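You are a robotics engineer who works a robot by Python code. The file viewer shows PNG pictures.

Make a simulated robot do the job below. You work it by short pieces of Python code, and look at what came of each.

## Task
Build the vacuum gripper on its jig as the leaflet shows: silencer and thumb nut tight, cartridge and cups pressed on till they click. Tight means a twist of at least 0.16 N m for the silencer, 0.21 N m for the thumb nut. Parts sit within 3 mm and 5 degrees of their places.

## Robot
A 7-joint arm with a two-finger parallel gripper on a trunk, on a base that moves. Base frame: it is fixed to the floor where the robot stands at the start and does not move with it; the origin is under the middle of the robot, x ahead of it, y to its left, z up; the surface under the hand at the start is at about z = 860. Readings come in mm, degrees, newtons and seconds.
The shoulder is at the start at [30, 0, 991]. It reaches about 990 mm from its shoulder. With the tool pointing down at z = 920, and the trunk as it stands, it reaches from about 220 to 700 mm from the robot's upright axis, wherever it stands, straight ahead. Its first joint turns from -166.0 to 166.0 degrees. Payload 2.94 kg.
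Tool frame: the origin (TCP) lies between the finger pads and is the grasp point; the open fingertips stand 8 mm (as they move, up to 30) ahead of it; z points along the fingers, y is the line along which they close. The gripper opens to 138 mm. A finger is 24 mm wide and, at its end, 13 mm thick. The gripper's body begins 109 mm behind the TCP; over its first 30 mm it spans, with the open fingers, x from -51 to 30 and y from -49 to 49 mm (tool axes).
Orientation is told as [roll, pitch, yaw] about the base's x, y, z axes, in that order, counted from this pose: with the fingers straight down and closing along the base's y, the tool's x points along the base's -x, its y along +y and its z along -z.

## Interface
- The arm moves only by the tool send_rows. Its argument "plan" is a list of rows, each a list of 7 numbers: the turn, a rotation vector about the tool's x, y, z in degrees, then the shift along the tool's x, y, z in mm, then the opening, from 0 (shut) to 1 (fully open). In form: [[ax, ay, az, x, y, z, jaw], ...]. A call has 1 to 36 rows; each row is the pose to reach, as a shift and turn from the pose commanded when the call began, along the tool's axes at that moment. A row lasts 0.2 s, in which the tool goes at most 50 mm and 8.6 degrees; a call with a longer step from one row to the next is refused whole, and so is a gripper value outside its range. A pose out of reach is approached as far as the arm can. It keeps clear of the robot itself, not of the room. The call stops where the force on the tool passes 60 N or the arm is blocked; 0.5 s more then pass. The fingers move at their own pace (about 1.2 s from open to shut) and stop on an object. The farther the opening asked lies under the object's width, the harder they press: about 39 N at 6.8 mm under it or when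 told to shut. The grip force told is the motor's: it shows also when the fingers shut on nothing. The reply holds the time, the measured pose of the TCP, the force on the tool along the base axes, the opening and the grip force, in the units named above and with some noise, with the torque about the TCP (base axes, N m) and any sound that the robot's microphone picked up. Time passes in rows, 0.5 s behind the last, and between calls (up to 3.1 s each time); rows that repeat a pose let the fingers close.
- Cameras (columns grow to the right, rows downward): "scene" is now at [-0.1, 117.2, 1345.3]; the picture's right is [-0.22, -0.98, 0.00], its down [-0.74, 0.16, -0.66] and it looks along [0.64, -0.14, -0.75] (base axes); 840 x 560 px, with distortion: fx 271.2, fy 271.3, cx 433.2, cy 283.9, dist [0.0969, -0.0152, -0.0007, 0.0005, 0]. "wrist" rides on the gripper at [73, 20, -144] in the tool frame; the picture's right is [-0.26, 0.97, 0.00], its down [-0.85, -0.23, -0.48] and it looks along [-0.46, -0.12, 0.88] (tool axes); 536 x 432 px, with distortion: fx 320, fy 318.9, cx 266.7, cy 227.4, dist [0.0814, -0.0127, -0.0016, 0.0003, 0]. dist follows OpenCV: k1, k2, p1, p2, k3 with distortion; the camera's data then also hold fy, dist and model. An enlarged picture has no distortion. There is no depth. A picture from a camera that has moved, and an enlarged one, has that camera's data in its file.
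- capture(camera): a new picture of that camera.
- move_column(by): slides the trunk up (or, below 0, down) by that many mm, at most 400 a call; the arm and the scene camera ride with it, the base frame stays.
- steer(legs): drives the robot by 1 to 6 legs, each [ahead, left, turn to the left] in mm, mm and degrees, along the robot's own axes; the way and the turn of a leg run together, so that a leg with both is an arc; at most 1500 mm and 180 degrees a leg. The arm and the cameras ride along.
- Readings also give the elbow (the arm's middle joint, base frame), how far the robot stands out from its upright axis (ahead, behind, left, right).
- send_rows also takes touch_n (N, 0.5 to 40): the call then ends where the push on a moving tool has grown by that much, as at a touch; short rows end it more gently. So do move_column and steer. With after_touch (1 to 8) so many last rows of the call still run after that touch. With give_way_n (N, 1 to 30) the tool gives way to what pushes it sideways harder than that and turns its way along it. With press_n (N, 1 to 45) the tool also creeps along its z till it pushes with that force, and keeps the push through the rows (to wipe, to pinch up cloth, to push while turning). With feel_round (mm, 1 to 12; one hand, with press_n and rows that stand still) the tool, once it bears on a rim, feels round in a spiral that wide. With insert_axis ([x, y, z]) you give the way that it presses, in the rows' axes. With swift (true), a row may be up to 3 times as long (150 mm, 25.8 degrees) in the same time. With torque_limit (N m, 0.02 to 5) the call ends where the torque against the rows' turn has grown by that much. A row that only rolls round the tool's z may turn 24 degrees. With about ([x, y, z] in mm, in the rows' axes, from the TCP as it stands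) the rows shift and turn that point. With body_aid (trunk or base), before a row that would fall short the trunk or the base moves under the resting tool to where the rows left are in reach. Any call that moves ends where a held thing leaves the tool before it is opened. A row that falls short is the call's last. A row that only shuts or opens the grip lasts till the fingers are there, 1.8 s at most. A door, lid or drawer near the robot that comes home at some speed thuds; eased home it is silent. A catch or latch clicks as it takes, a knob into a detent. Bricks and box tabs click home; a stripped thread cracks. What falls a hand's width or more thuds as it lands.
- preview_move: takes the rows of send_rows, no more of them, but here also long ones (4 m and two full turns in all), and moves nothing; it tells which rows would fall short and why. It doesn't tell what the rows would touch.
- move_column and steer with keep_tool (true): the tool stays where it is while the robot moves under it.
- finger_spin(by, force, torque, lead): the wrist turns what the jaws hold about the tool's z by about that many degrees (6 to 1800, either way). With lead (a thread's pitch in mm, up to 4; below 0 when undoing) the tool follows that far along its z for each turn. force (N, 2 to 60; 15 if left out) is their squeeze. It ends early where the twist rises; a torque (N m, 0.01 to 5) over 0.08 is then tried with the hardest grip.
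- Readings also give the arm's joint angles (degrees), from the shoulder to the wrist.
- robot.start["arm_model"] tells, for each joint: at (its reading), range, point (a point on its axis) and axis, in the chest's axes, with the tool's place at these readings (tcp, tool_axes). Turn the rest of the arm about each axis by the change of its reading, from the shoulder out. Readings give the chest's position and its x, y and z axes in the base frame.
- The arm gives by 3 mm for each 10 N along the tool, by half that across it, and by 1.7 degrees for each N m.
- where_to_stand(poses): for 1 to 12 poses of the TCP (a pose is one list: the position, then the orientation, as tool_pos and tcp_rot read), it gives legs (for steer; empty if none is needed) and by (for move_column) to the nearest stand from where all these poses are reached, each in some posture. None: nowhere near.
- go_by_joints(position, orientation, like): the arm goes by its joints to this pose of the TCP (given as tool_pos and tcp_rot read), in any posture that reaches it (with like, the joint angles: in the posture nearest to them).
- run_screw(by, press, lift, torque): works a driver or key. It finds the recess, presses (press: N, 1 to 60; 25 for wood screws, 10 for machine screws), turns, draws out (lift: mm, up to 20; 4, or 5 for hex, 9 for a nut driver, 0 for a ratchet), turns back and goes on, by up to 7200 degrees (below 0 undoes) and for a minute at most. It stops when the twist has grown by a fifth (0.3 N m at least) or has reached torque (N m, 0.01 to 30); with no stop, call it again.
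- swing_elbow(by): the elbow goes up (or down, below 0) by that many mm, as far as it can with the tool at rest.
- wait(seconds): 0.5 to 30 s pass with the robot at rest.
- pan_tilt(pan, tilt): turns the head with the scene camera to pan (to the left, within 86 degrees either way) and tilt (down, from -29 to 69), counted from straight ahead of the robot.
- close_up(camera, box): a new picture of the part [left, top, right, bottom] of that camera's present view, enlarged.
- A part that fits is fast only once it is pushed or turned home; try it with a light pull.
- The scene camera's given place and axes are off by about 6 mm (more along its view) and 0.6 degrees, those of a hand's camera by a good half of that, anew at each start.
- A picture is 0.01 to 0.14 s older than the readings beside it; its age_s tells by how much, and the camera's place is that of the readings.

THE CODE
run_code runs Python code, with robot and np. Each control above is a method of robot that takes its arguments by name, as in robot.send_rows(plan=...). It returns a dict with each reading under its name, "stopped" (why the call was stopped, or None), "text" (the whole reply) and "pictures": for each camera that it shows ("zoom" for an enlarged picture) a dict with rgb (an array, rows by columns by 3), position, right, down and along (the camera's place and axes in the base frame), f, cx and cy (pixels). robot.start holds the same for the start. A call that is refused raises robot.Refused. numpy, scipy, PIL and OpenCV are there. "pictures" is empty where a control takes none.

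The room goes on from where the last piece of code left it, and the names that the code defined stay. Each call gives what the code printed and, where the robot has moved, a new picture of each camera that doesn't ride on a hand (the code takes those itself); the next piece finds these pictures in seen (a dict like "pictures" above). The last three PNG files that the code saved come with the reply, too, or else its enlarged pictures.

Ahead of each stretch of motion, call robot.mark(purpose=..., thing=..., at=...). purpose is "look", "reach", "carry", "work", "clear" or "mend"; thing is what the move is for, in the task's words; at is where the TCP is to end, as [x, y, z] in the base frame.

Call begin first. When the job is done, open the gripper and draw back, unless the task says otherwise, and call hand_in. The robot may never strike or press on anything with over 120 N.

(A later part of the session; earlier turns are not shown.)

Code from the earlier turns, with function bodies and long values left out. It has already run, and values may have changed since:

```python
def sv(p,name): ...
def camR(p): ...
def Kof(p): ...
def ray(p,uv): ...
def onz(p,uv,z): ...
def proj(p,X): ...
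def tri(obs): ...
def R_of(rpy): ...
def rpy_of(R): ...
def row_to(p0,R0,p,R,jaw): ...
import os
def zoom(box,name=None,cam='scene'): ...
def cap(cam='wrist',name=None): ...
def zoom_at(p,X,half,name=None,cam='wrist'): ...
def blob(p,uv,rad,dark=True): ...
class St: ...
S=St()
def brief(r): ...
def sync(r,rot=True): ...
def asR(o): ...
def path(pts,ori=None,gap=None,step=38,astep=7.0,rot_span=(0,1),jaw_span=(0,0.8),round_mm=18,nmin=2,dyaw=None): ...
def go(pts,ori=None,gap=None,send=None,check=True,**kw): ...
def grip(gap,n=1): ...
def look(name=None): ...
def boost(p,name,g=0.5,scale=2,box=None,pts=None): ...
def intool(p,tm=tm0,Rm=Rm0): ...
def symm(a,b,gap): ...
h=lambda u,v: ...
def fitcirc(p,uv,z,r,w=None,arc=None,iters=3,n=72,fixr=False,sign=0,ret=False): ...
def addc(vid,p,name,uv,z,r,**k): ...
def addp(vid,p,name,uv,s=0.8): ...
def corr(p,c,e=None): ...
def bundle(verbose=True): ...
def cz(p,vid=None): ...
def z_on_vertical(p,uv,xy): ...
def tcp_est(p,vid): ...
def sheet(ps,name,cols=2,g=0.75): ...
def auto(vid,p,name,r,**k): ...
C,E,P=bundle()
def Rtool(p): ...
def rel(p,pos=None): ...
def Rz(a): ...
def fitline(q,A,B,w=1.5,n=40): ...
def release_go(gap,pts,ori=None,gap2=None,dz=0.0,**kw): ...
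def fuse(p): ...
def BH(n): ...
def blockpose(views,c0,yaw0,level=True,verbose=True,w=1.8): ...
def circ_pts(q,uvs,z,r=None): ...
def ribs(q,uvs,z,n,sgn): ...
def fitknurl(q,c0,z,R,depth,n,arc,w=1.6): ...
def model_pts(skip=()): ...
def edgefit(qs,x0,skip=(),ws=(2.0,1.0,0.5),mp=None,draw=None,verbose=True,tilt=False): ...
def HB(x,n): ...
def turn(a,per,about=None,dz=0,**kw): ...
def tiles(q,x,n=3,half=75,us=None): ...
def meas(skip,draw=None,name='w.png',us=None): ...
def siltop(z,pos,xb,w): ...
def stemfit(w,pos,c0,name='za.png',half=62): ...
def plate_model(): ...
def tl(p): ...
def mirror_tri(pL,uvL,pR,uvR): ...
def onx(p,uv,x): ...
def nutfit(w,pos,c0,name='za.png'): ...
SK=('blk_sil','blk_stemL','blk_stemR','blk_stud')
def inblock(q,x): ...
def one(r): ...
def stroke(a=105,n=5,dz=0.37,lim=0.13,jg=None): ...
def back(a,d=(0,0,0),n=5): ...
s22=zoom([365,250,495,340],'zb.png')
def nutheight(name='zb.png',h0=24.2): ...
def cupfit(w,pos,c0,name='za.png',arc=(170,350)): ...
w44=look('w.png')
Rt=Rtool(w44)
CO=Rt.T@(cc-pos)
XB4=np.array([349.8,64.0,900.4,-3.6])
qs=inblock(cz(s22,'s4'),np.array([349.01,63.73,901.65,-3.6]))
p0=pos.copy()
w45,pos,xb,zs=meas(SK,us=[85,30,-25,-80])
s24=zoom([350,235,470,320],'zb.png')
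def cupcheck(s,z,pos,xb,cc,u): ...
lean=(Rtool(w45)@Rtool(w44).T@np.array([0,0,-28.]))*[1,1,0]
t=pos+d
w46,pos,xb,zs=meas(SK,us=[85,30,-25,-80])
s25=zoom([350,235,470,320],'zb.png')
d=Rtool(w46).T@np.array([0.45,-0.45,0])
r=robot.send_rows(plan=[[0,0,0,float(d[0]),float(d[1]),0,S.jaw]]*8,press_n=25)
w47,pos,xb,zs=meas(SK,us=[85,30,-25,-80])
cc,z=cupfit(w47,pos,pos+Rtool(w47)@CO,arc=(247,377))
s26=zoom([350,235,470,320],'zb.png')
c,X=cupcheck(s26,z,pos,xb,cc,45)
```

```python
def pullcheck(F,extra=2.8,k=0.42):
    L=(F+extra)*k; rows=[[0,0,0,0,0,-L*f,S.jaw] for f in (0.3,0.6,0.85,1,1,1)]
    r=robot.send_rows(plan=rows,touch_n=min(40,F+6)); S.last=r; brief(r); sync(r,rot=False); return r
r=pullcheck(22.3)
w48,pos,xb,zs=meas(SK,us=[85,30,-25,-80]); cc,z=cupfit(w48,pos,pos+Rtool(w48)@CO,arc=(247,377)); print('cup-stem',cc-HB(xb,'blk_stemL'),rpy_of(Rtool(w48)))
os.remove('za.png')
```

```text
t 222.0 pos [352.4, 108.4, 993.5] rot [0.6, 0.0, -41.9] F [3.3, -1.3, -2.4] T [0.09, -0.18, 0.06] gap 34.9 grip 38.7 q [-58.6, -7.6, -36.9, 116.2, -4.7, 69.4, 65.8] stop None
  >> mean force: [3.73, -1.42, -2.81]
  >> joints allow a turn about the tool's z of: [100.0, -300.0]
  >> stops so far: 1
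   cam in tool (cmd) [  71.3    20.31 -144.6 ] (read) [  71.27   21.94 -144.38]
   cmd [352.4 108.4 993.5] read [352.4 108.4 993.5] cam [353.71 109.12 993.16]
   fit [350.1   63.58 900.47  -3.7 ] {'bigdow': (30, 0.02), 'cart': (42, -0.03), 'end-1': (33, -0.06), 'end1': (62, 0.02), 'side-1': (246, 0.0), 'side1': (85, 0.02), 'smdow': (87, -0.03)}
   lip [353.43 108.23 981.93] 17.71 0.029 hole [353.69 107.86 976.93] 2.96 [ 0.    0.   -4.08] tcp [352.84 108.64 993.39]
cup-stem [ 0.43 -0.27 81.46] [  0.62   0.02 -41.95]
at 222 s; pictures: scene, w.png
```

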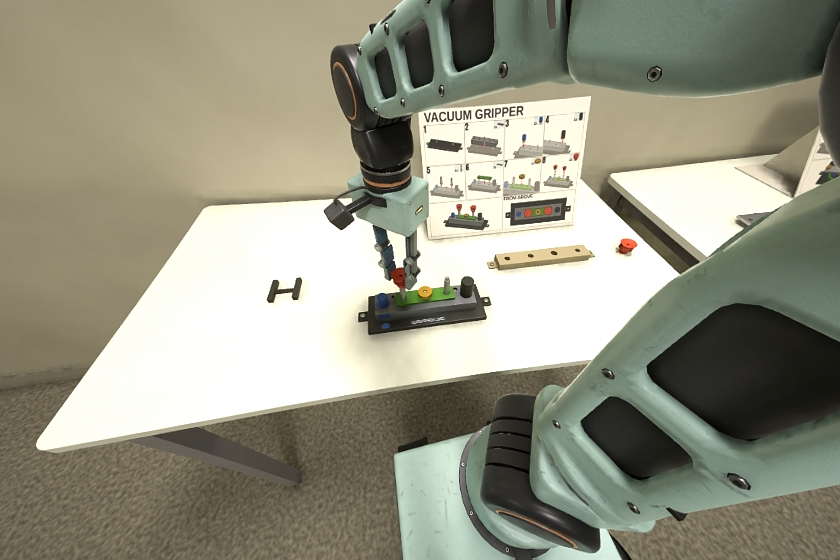

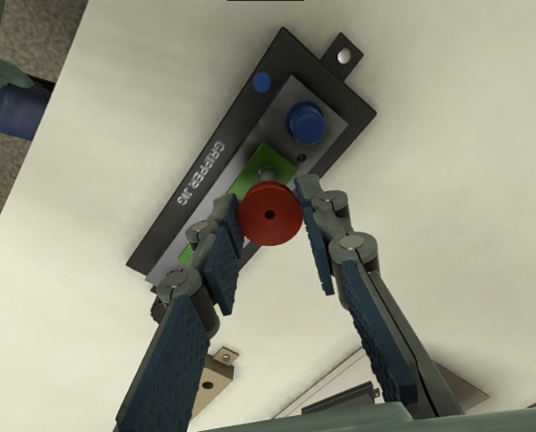

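```python
S.p=pos+[-0.6,0.3,1.1]; S.R=R_of([0.4,-0.1,-42]); p0=S.p.copy(); CU=np.array([423,-464.8,890])
robot.mark(purpose='clear',thing='cup',at=[p0[0],p0[1],1030])
r=grip(50)
robot.mark(purpose='reach',thing='cup',at=[CU[0],CU[1],901])
r=go([[p0[0],p0[1],1034],[365,-30,1028],[CU[0],CU[1],975],[CU[0],CU[1],926]],-42,52,round_mm=9,step=36)
w49=look('w.png'); pos=fuse(w49); print(rpy_of(Rtool(w49))); cc,z=cupfit(w49,pos,CU,'zb.png',arc=(222,402))
s27=zoom([350,240,500,345],'zc.png')
assert np.linalg.norm(cc[:2]-pos[:2])<3.5
S.p=pos.copy(); g=pos+(cc-pos)*0.8
r=go([[g[0],g[1],901]],None,46,step=14)
r=grip(22)
w50=look(); pos=fuse(w50); print(rpy_of(Rtool(w50))); cc,z=cupfit(w50,pos,np.r_[pos[:2],890],arc=(247,377))
```

```text
t 223.2 pos [352.4, 108.4, 993.6] rot [0.7, 0.0, -41.7] F [-0.2, 0.9, -0.1] T [0.01, -0.01, 0.01] gap 49.5 grip 0.0 q [-58.5, -7.6, -37.0, 116.1, -4.6, 69.4, 65.6] stop None
  >> mean force: [-0.08, -0.45, 0.37]
  >> joints allow a turn about the tool's z of: [100.0, -300.0]
  >> stops so far: 1
t 227.5 pos [420.8, -465.1, 925.5] rot [0.0, 0.1, -41.6] F [1.0, 0.3, 0.4] T [-0.01, 0.0, -0.01] gap 52.5 grip 0.0 q [24.9, 49.3, -52.5, 62.9, 37.3, 83.5, -28.0] stop None
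  >> joints allow a turn about the tool's z of: [210.0, -160.0]
  >> stops so far: 1
   rows 19 cmd [ 423.  -464.8  926. ] read-cmd [-2.2 -0.3 -0.5]
   cam in tool (cmd) [  73.76   19.3  -145.1 ] (read) [  72.43   21.5  -145.47]
   cmd [ 423.  -464.8  926. ] read [ 420.8 -465.1  925.5] cam [ 421.06 -464.03  926.31]
[  0.06   0.05 -41.74]
   lip [ 423.38 -463.21  890.  ] 17.79 0.029 hole [ 423.77 -463.72  885.  ] 2.94 [ 0.01  0.01 -3.49] tcp [ 421.62 -464.64  925.94]
t 228.3 pos [422.6, -463.3, 901.3] rot [0.1, -0.1, -42.3] F [-0.7, 0.4, -0.3] T [0.02, -0.04, 0.0] gap 46.4 grip 0.1 q [24.3, 50.2, -51.7, 65.8, 37.7, 80.1, -28.1] stop None
  >> joints allow a turn about the tool's z of: [210.0, -160.0]
  >> stops so far: 1
   rows 2 cmd [ 423.03 -463.5   901.  ] read-cmd [-0.43  0.2   0.3 ]
t 229.1 pos [422.7, -463.2, 901.4] rot [0.0, -0.1, -41.8] F [0.4, 0.5, 0.5] T [-0.02, 0.0, -0.01] gap 34.0 grip 38.3 q [24.3, 50.1, -51.6, 65.8, 37.6, 80.0, -28.6] stop None
  >> mean force: [0.1, 0.06, 0.42]
  >> joints allow a turn about the tool's z of: [210.0, -160.0]
  >> stops so far: 1
   cam in tool (cmd) [  71.28   19.65 -144.4 ] (read) [  70.52   19.89 -144.12]
   cmd [ 423.03 -463.5   901.  ] read [ 422.7 -463.2  901.4] cam [ 423.07 -464.24  900.64]
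[  0.01   0.05 -41.75]
   lip [ 423.66 -464.48  890.  ] 17.67 0.026 hole [ 423.93 -464.78  885.  ] 2.97 [ 0.04  0.03 -4.19] tcp [ 422.93 -463.65  901.01]
at 229 s; pictures: scene, zb.png, zc.png, za.png
```

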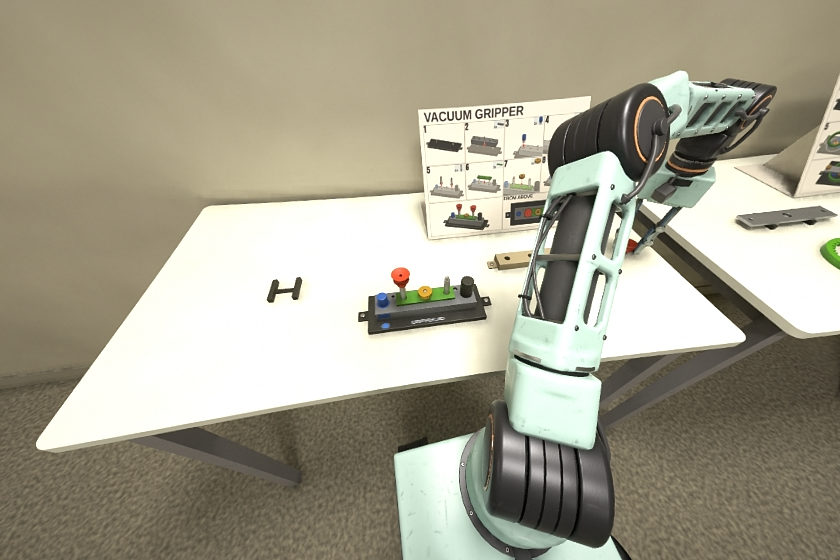

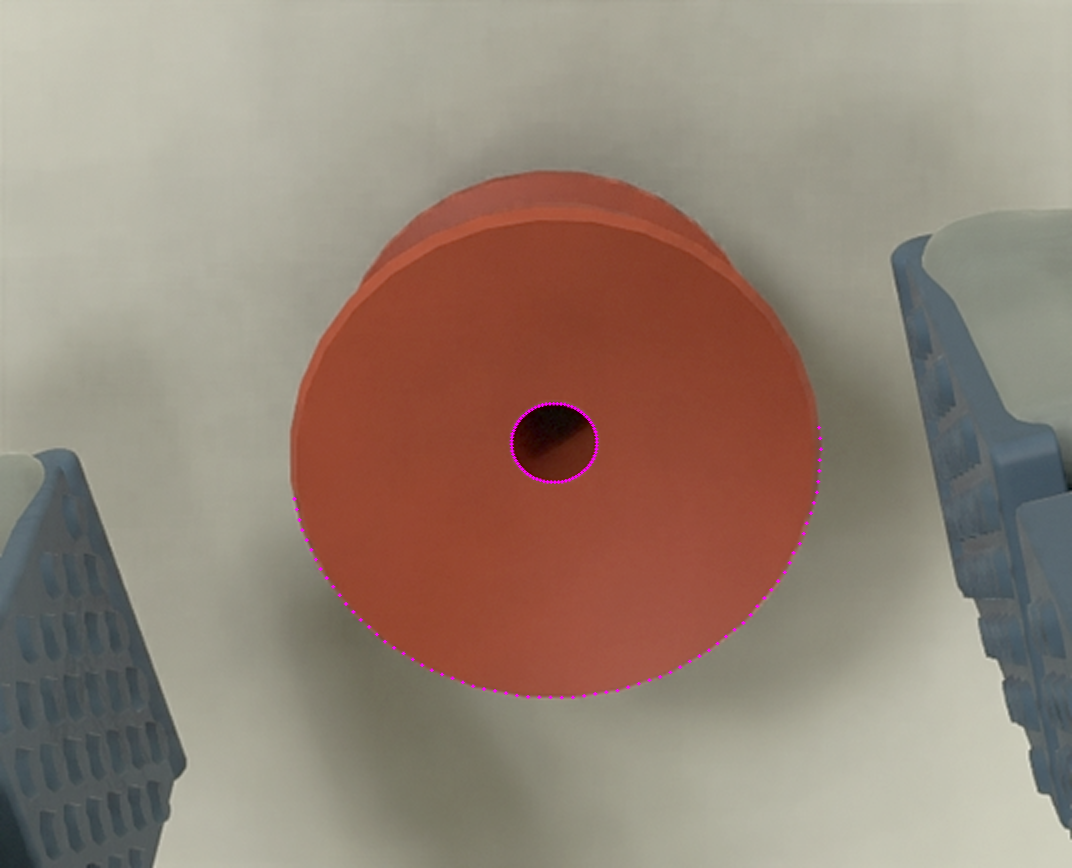

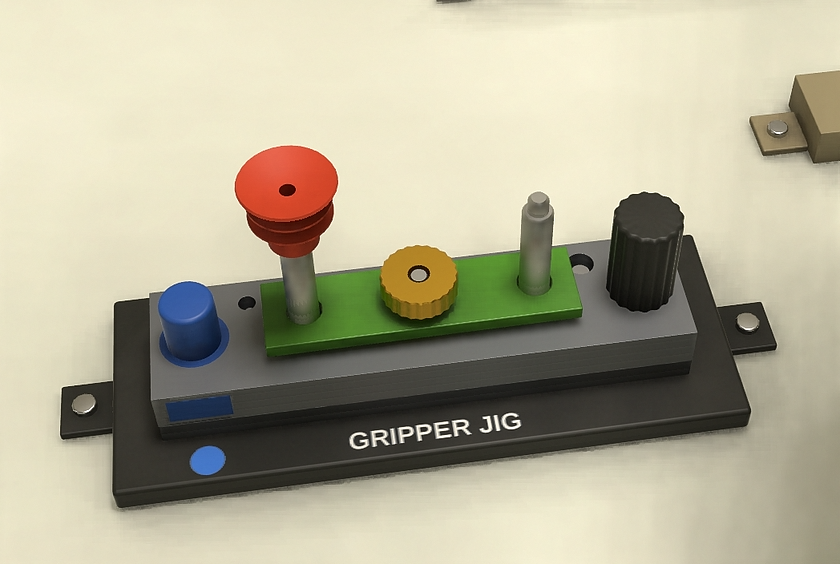

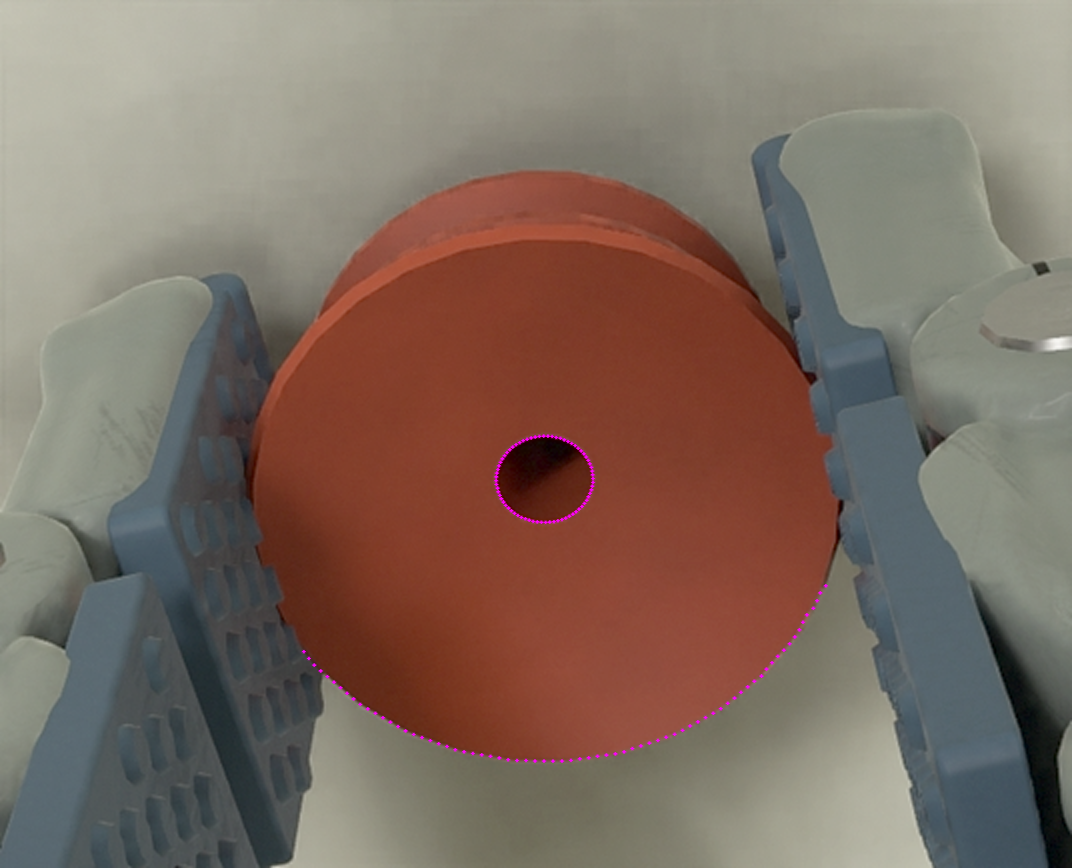

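```python
Rt=Rtool(w50); CO=Rt.T@(cc-pos); print(CO)
xs=edgefit([cz(s27,'s4')],XB4+[-0.8,-0.2,1.2,-0.1],skip=SK,ws=(2,1,0.5)); qs=inblock(cz(s27,'s4'),xs); tipR=fitcirc(qs,proj(qs,[0,-45,59.6])[0],59.6,2.8,w=0.7); print(tipR)
t=HB(XB4,'blk_stemR')-R_of([0,0,-42])@CO; S.p=pos.copy(); p0=pos.copy()
robot.mark(purpose='carry',thing='cup',at=[t[0],t[1],995])
r=go([[p0[0],p0[1],950],[360,-70,1022],[t[0],t[1],1022],[t[0],t[1],1008]],-42,round_mm=6,step=34)
w51,pos,xb,zs=meas(SK,us=[70,20,-30,-85]); cc,z=cupfit(w51,pos,pos+Rtool(w51)@CO,arc=(247,377)); print('cup-stem',cc-HB(xb,'blk_stemR'),rpy_of(Rtool(w51)))
s28=zoom([385,235,505,320],'zb.png'); c,X=cupcheck(s28,z,pos,xb,cc,-45)
```

```text
[-1.11 -0.14 11.01]
   fit [348.83  63.76 901.72  -3.53] {'bigdow': (36, -0.02), 'cart': (27, -0.1), 'end-1': (47, -0.02), 'end1': (62, -0.02), 'side-1': (138, 0.05), 'side1': (85, 0.05), 'smdow': (42, -0.03)}
(array([538.25, 196.81]), array([ -0.17, -44.88,  59.6 ]), np.float64(2.821104085977905), 0.06847615212445457)
t 232.9 pos [346.4, 20.4, 1008.6] rot [0.0, 0.2, -41.8] F [0.4, -0.2, 0.6] T [0.03, 0.03, 0.01] gap 34.0 grip 39.2 q [-54.5, -14.1, -43.4, 117.1, -10.0, 73.6, 57.2] stop None
  >> joints allow a turn about the tool's z of: [120.0, -280.0]
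  >> stops so far: 1
   rows 17 cmd [ 346.25   19.93 1008.  ] read-cmd [0.15 0.47 0.6 ]
   cam in tool (cmd) [  71.14   20.95 -145.2 ] (read) [  71.37   20.75 -144.35]
   cmd [ 346.25   19.93 1008.  ] read [ 346.4   20.4 1008.6] cam [ 346.75   19.88 1008.37]
   fit [349.19  63.49 900.84  -3.51] {'bigdow': (1, 0.23), 'cart': (10, -0.0), 'end-1': (28, 0.01), 'side-1': (181, -0.0), 'side1': (134, -0.0)}
   lip [346.98  19.36 997.31] 17.76 0.03 hole [347.32  18.97 992.31] 2.97 [ 0.05  0.03 -3.96] tcp [ 346.46   20.07 1008.32]
cup-stem [ 0.55  0.79 96.47] [ -0.18   0.15 -41.76]
   fit [348.85  63.77 901.68  -3.52] {'bigdow': (35, -0.02), 'cart': (26, -0.09), 'end-1': (47, -0.02), 'end1': (62, -0.0), 'side-1': (95, 0.09), 'side1': (82, 0.03), 'smdow': (42, -0.05)}
   wrist [ 0.5   0.82 96.47] both [ 0.5   0.89 92.69] [0.04, 0.04] neck [ 0.69  0.62 66.69] 9.43 0.03
at 233 s; pictures: scene, w.png, za.png, zb.png
```

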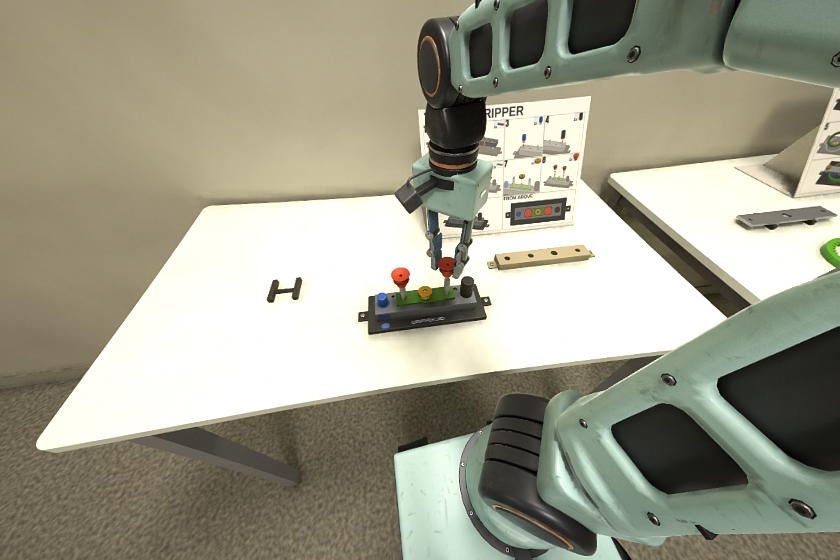

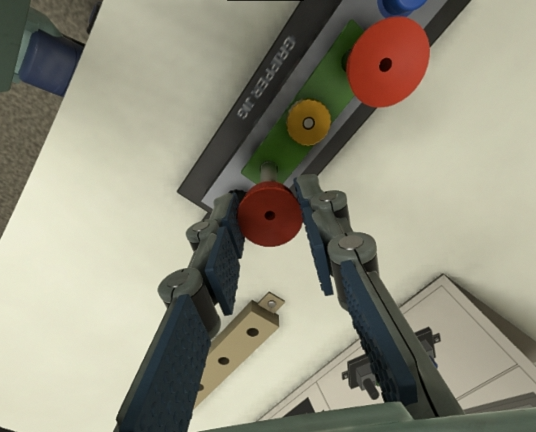

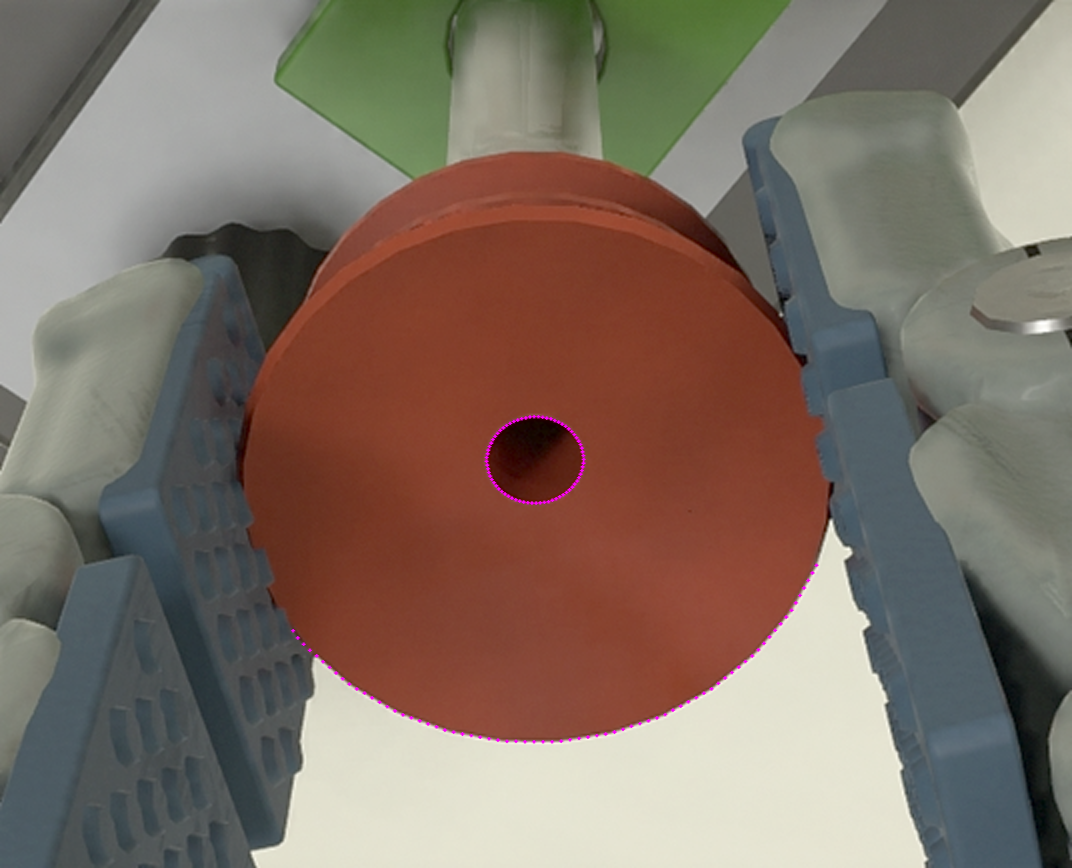

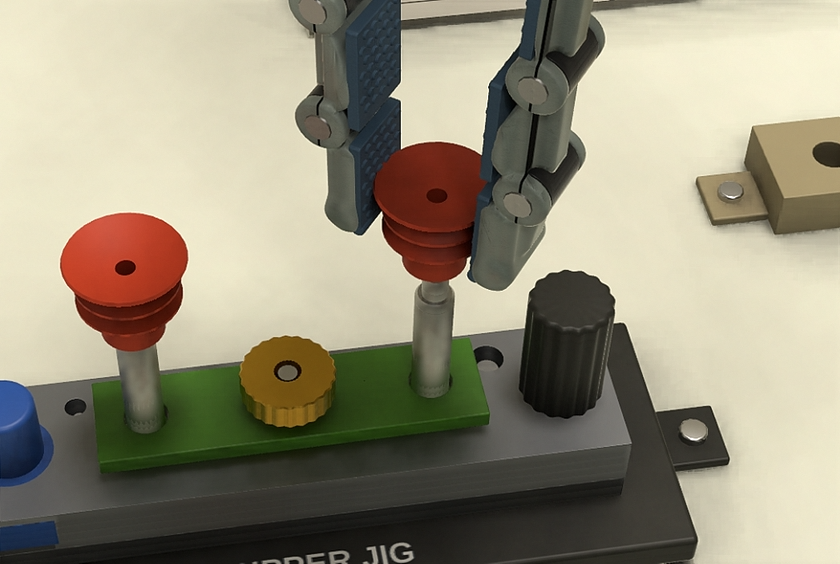

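```python
S.p=pos.copy(); t=pos+[-0.55,-0.4,0]
r=go([[t[0],t[1],1005.5],[t[0],t[1],992]],step=1.8,round_mm=0.5,send=dict(touch_n=4))
w52,pos,xb,zs=meas(SK,us=[70,20,-30,-85]); cc,z=cupfit(w52,pos,pos+Rtool(w52)@CO,arc=(247,377))
s29=zoom([385,235,505,320],'zb.png'); c,X=cupcheck(s29,z,pos,xb,cc,-45)
e=X[:2]-[-0.15,-44.9]; print(e,X[2])
if np.linalg.norm(e)<1.1 and X[2]<84:
    robot.mark(purpose='work',thing='cup',at=[346,19,993])
    d=Rtool(w52).T@Rz(xb[3])@np.r_[-0.5*e,0]
    r=robot.send_rows(plan=[[0,0,0,float(d[0]),float(d[1]),0,S.jaw]]*8,press_n=25); S.last=r; brief(r); sync(r,rot=False)
    w53,pos,xb,zs=meas(SK,us=[70,20,-30,-85]); cc,z=cupfit(w53,pos,pos+Rtool(w53)@CO,arc=(247,377))
    s30=zoom([385,235,505,320],'zb.png'); c,X=cupcheck(s30,z,pos,xb,cc,-45)
```

```text
t 235.7 pos [347.2, 20.3, 992.9] rot [0.3, 0.0, -41.9] F [0.6, -0.2, -0.7] T [0.11, -0.13, -0.03] gap 34.0 grip 38.9 q [-54.1, -13.6, -43.8, 119.4, -9.7, 70.7, 56.7] stop stopped in row 10: the force on the tool changed by as much as was asked; the commanded pose now lies on the row's line, as far along as the tool got
  >> joints allow a turn about the tool's z of: [120.0, -290.0]
  >> heard: snap
  >> stops so far: 1
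  >> stopped in row 10: the force on the tool changed by as much as was asked; the commanded pose now lies on the row's line, as far along as the tool got
   rows 10 cmd [347.2  20.3 992.9] read-cmd [0. 0. 0.]
   cam in tool (cmd) [  71.12   19.8  -145.2 ] (read) [  71.08   20.68 -145.09]
   cmd [347.2  20.3 992.9] read [347.2  20.3 992.9] cam [347.69  19.77 993.31]
   fit [350.31  64.4  900.9   -3.62] {'bigdow': (1, -0.2), 'cart': (8, 0.02), 'end-1': (28, -0.0), 'side-1': (172, 0.0), 'side1': (99, -0.0)}
   lip [348.01  19.45 982.02] 17.77 0.029 hole [348.33  19.07 977.02] 2.97 [ 0.04  0.03 -4.  ] tcp [347.36  20.12 993.04]
   fit [348.91  63.69 901.59  -3.53] {'bigdow': (35, -0.02), 'cart': (27, -0.08), 'end-1': (47, -0.02), 'end1': (62, 0.0), 'side-1': (92, 0.1), 'side1': (83, 0.02), 'smdow': (42, -0.02)}
   wrist [ 0.54  0.   81.13] both [ 0.43  0.2  77.65] [0.03, 0.03] neck [ 0.74 -0.02 51.65] 9.41 0.02
[0.58 0.1 ] 77.64613495452443
t 237.4 pos [347.0, 20.1, 992.6] rot [0.3, -0.3, -42.0] F [0.6, -1.0, 24.0] T [-0.05, -0.01, -0.07] gap 34.0 grip 38.9 q [-53.8, -13.4, -43.6, 119.5, -9.7, 70.3, 56.7] stop None
  >> mean force: [0.12, -1.37, 23.53]
  >> joints allow a turn about the tool's z of: [120.0, -290.0]
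  >> stops so far: 1
   cam in tool (cmd) [  71.09   19.02 -144.  ] (read) [  70.33   19.78 -144.27]
   cmd [347.   20.1 992.6] read [347.   20.1 992.6] cam [347.18  18.76 991.95]
   fit [349.87  64.02 900.45  -3.58] {'cart': (8, -0.0), 'end-1': (31, 0.01), 'side-1': (169, -0.0), 'side1': (97, -0.0)}
   lip [347.78  18.92 981.37] 17.79 0.029 hole [348.09  18.52 976.37] 2.97 [ 0.02  0.02 -3.98] tcp [347.06  19.65 992.38]
   fit [348.91  63.73 901.64  -3.53] {'bigdow': (36, 0.01), 'cart': (30, -0.09), 'end-1': (48, -0.02), 'end1': (62, -0.0), 'side-1': (91, 0.1), 'side1': (85, 0.02), 'smdow': (42, -0.03)}
   wrist [ 0.72 -0.14 80.93] both [ 0.64  0.02 77.31] [0.0, 0.0] neck [ 1.01 -0.08 51.31] 9.44 0.02
at 237 s; pictures: scene, w.png, za.png, zb.png
```

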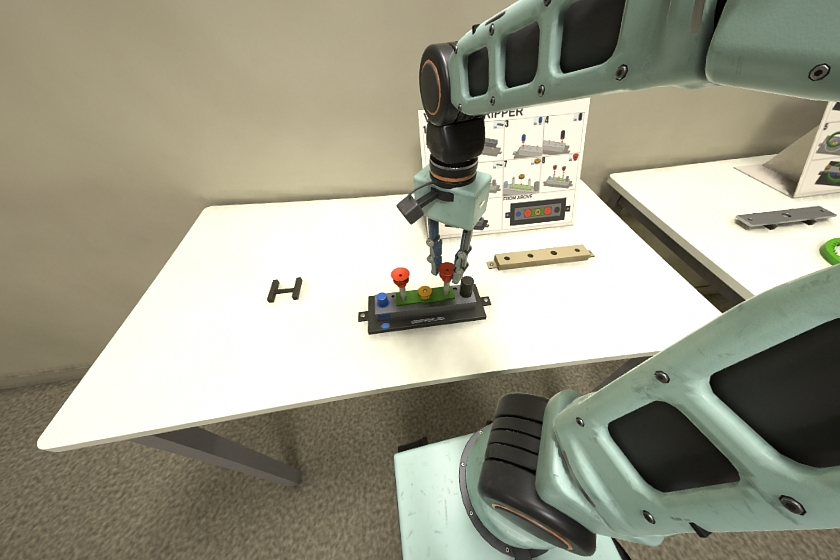

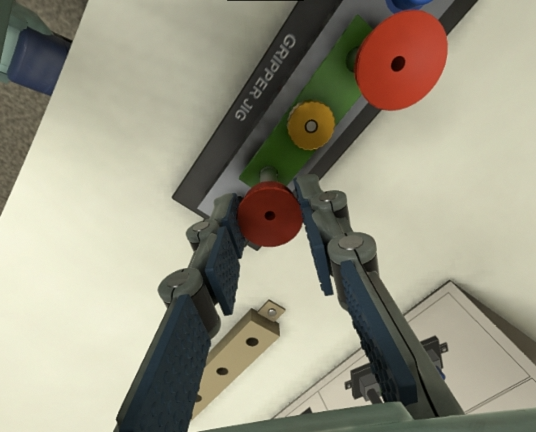

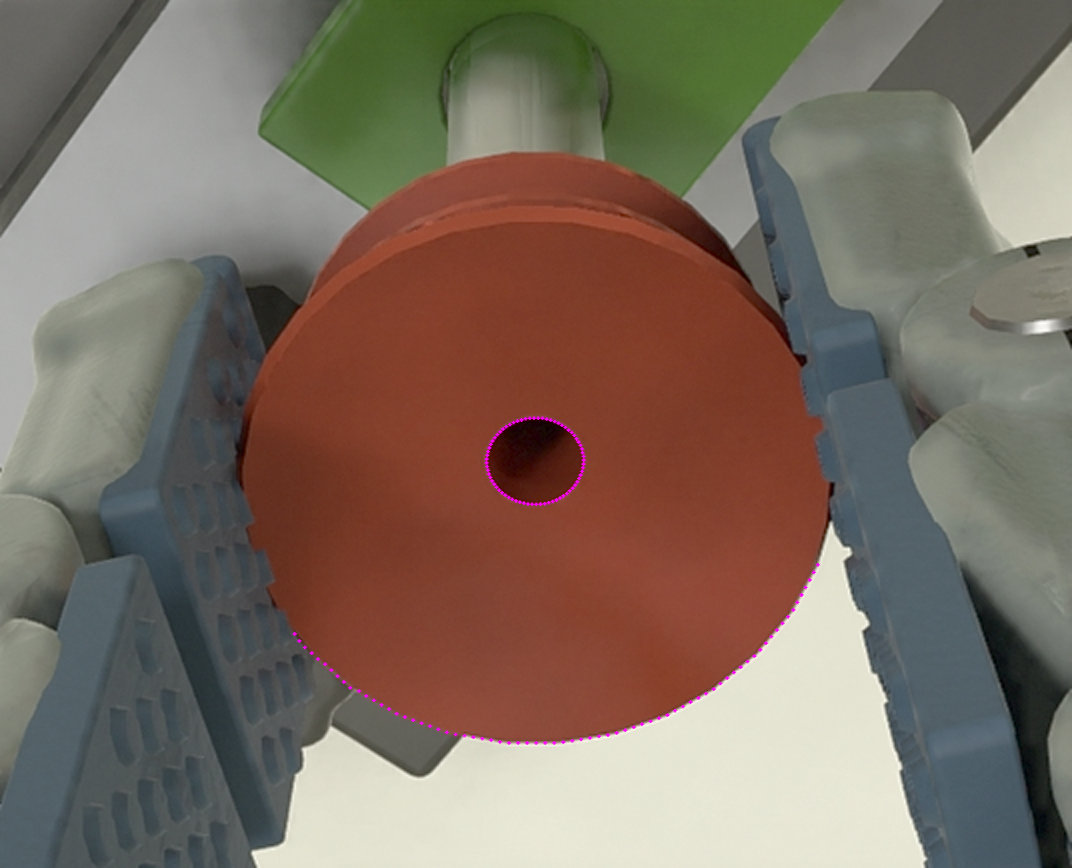

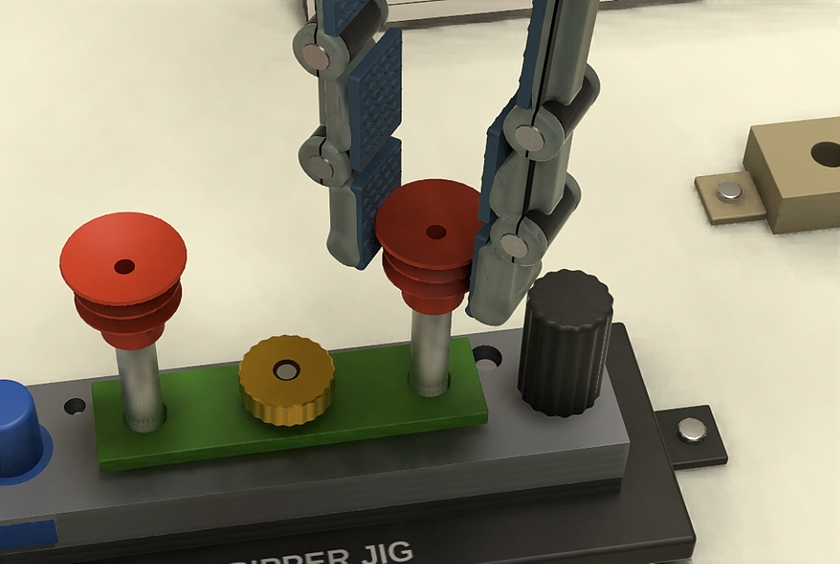

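```python
r=pullcheck(23.8,k=0.42)
w54,pos,xb,zs=meas(SK,us=[70,20,-30,-85]); cc,z=cupfit(w54,pos,pos+Rtool(w54)@CO,arc=(247,377))
s31=zoom([385,235,505,320]); c,X=cupcheck(s31,z,pos,xb,cc,-45)
if r['mean force'][2]<-1.5 and X[2]<78.3:
    S.p=pos+[0,0,1.1]; p0=S.p.copy()
    robot.mark(purpose='clear',thing='cup',at=[p0[0],p0[1],1110])
    r=grip(52)
    r=go([[p0[0],p0[1],1110]],None,90,step=28,jaw_span=(0.4,1))
    wf=look('w.png'); pos=fuse(wf); sf=zoom([350,240,500,345],'zb.png'); wfz=zoom_at(rel(wf,pos),XB4[:3]+[0,0,30],130,'za.png')
```

```text
t 238.8 pos [346.9, 20.2, 992.6] rot [0.4, -0.1, -41.8] F [2.2, -1.3, -3.6] T [0.11, -0.14, -0.06] gap 34.0 grip 39.3 q [-53.6, -13.7, -43.3, 119.5, -9.7, 70.6, 56.7] stop None
  >> mean force: [2.89, -0.51, -4.16]
  >> joints allow a turn about the tool's z of: [120.0, -290.0]
  >> stops so far: 1
   cam in tool (cmd) [  72.39   19.87 -144.3 ] (read) [  72.06   21.13 -144.28]
   cmd [346.9  20.2 992.6] read [346.9  20.2 992.6] cam [346.3   20.52 992.08]
   fit [349.79  64.64 900.48  -3.65] {'bigdow': (1, -0.23), 'cart': (8, -0.01), 'end-1': (31, -0.01), 'side-1': (169, 0.0), 'side1': (103, -0.0)}
   lip [347.42  19.56 981.41] 17.78 0.032 hole [347.72  19.19 976.41] 2.97 [ 0.02  0.01 -4.04] tcp [346.7   20.31 992.43]
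   fit [348.9   63.66 901.62  -3.52] {'bigdow': (35, -0.03), 'cart': (27, -0.08), 'end-1': (45, -0.0), 'end1': (62, -0.0), 'side-1': (95, 0.12), 'side1': (86, 0.03), 'smdow': (42, -0.04)}
   wrist [ 0.51 -0.14 80.93] both [ 0.37  0.07 77.44] [0.01, 0.01] neck [ 0.78 -0.04 51.44] 9.43 0.02
t 240.0 pos [347.0, 20.1, 992.8] rot [0.4, 0.0, -41.8] F [0.1, -0.8, -0.3] T [0.03, -0.01, -0.02] gap 51.6 grip 0.0 q [-53.6, -13.5, -43.4, 119.4, -9.6, 70.6, 56.5] stop None
  >> mean force: [0.29, -0.02, -0.32]
  >> joints allow a turn about the tool's z of: [120.0, -290.0]
  >> stops so far: 1
t 241.7 pos [347.7, 19.6, 1109.4] rot [0.3, -0.1, -41.8] F [-0.1, -1.0, 0.6] T [-0.01, 0.0, -0.03] gap 89.7 grip 0.1 q [-53.8, -15.3, -39.6, 101.6, -9.6, 90.1, 57.5] stop None
  >> joints allow a turn about the tool's z of: [120.0, -270.0]
  >> stops so far: 1
   rows 6 cmd [ 346.7    20.31 1110.  ] read-cmd [ 1.   -0.71 -0.6 ]
   cam in tool (cmd) [  70.46   20.12 -144.7 ] (read) [  71.35   20.98 -145.32]
   cmd [ 346.7    20.31 1110.  ] read [ 347.7   19.6 1109.4] cam [ 347.83   19.33 1110.  ]
at 242 s; pictures: scene, w.png, zb.png, za.png
```

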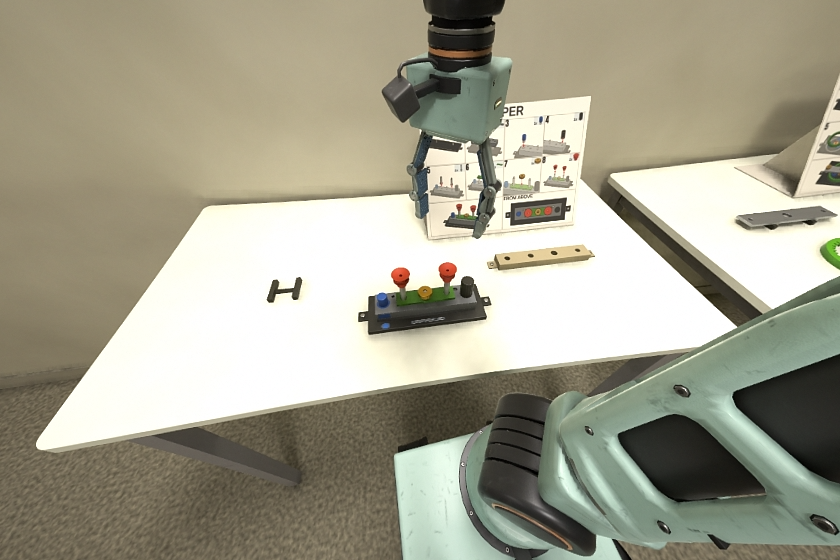

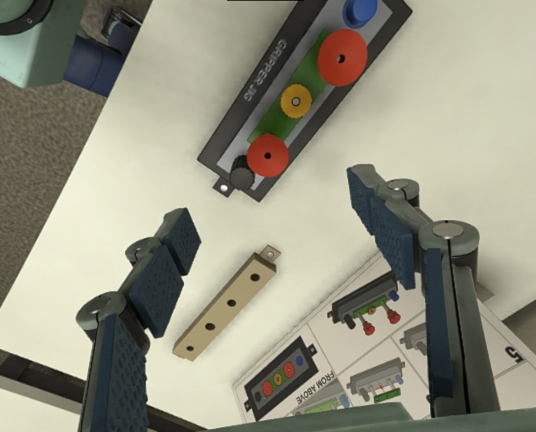

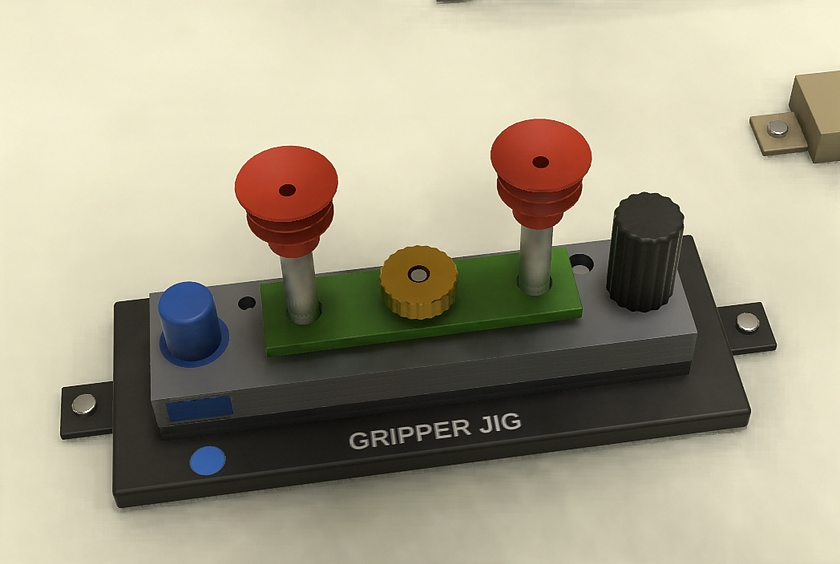

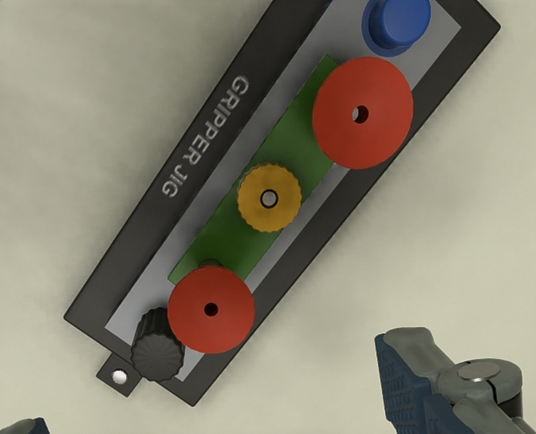

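```python
xs=edgefit([cz(sf,'s4')],XB4+[-0.8,-0.2,1.2,0.05],skip=SK,ws=(2,1,0.5)); qs=inblock(cz(sf,'s4'),xs)
for n,u in (('cupL',45),('cupR',-45)):
    a=fitcirc(qs,proj(qs,[0,u,81.5])[0],81.5,17.75,w=1.2,arc=(-80,80)); b=fitcirc(qs,proj(qs,[0,u,77.5])[0],77.5,2.96,w=0.8,sign=1); print(n,a[1]-[0,u,0],round(a[2],2),b[1]-[0,u,0])
a=fitcirc(qs,proj(qs,[0,0,24])[0],24,4.25,w=0.7,sign=1,fixr=True); print('nut top',z_on_vertical(qs,a[0],[0,0]))
zs_=zoom([430,262,505,312],'za.png'); q=inblock(cz(zs_,'s4'),xs)
k=fitknurl(q,[0,-88],0,13.45,0.6,16,(110,215),w=1.2); print('silencer foot',k,z_on_vertical(q,proj(q,k[0])[0],[0,-88]))
zc_=zoom([352,275,427,325],'zb.png'); q=inblock(cz(zc_,'s4'),xs)
a=fitcirc(q,proj(q,[0,88,0])[0],0,10.5,w=0.9,arc=(130,240),fixr=True); print('cartridge foot',z_on_vertical(q,a[0],[0,88]))
qj=cz(sf,'s4'); print('jig dot',fitcirc(qj,proj(qj,P['jig_dot'])[0],873.4,6.8,w=1.0)[1:3],'block top',xs)
```

```text
fit [348.86  63.72 901.72  -3.54] {'bigdow': (36, -0.02), 'cart': (28, -0.1), 'end-1': (46, -0.01), 'end1': (62, -0.02), 'side-1': (123, 0.09), 'side1': (84, 0.04), 'smdow': (42, -0.03)}
cupL [ 0.66 -0.04 81.5 ] 17.6 [ 0.4  -0.06 77.5 ]
cupR [ 0.7  -0.07 81.5 ] 17.59 [ 0.4  -0.05 77.5 ]
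nut top [ 0.    0.01 23.84]
silencer foot (array([  0.13, -88.04,   0.  ]), 0.35, -4.1, 0.031) [  0.   -87.99   0.16]
cartridge foot [-0.   88.02  0.06]
jig dot (array([317.38, 153.85, 873.4 ]), np.float64(6.623469707995176)) block top [348.86  63.72 901.72  -3.54]
at 242 s; pictures: za.png, zb.png
```

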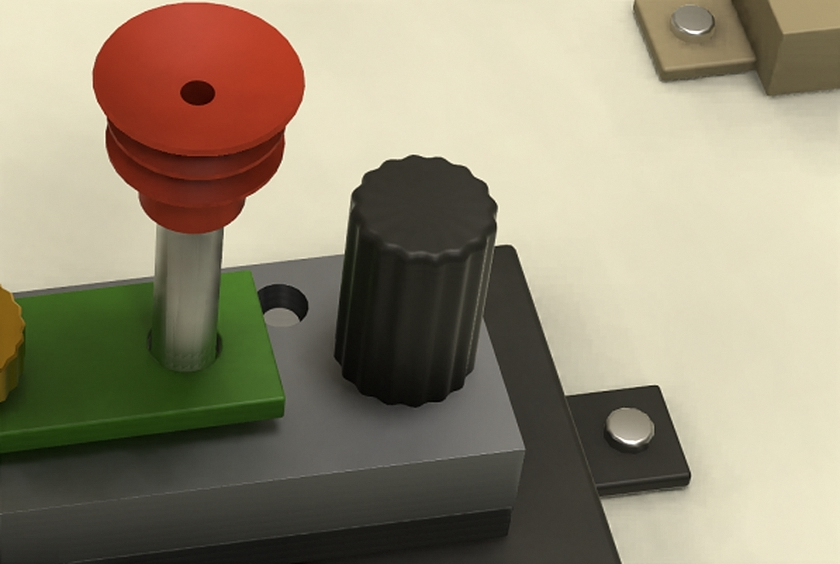

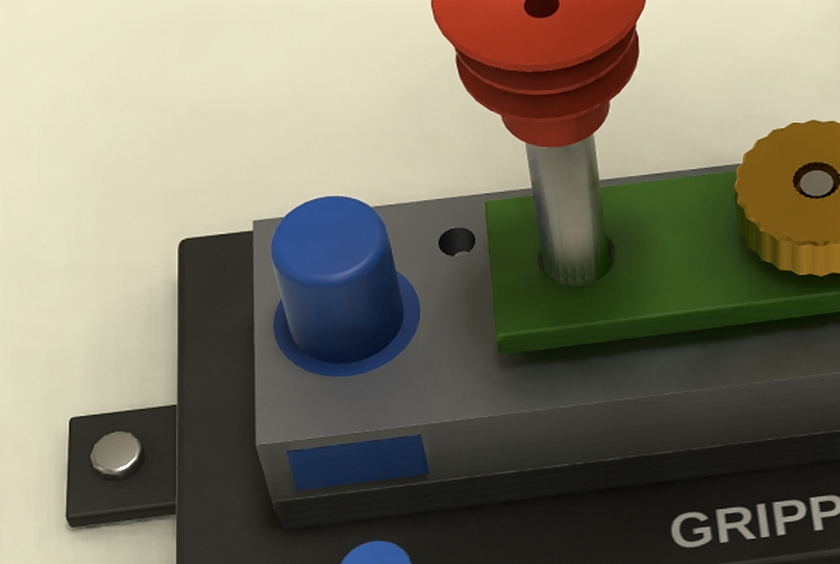

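Request:
hand_in()

```text
Handed in.
```

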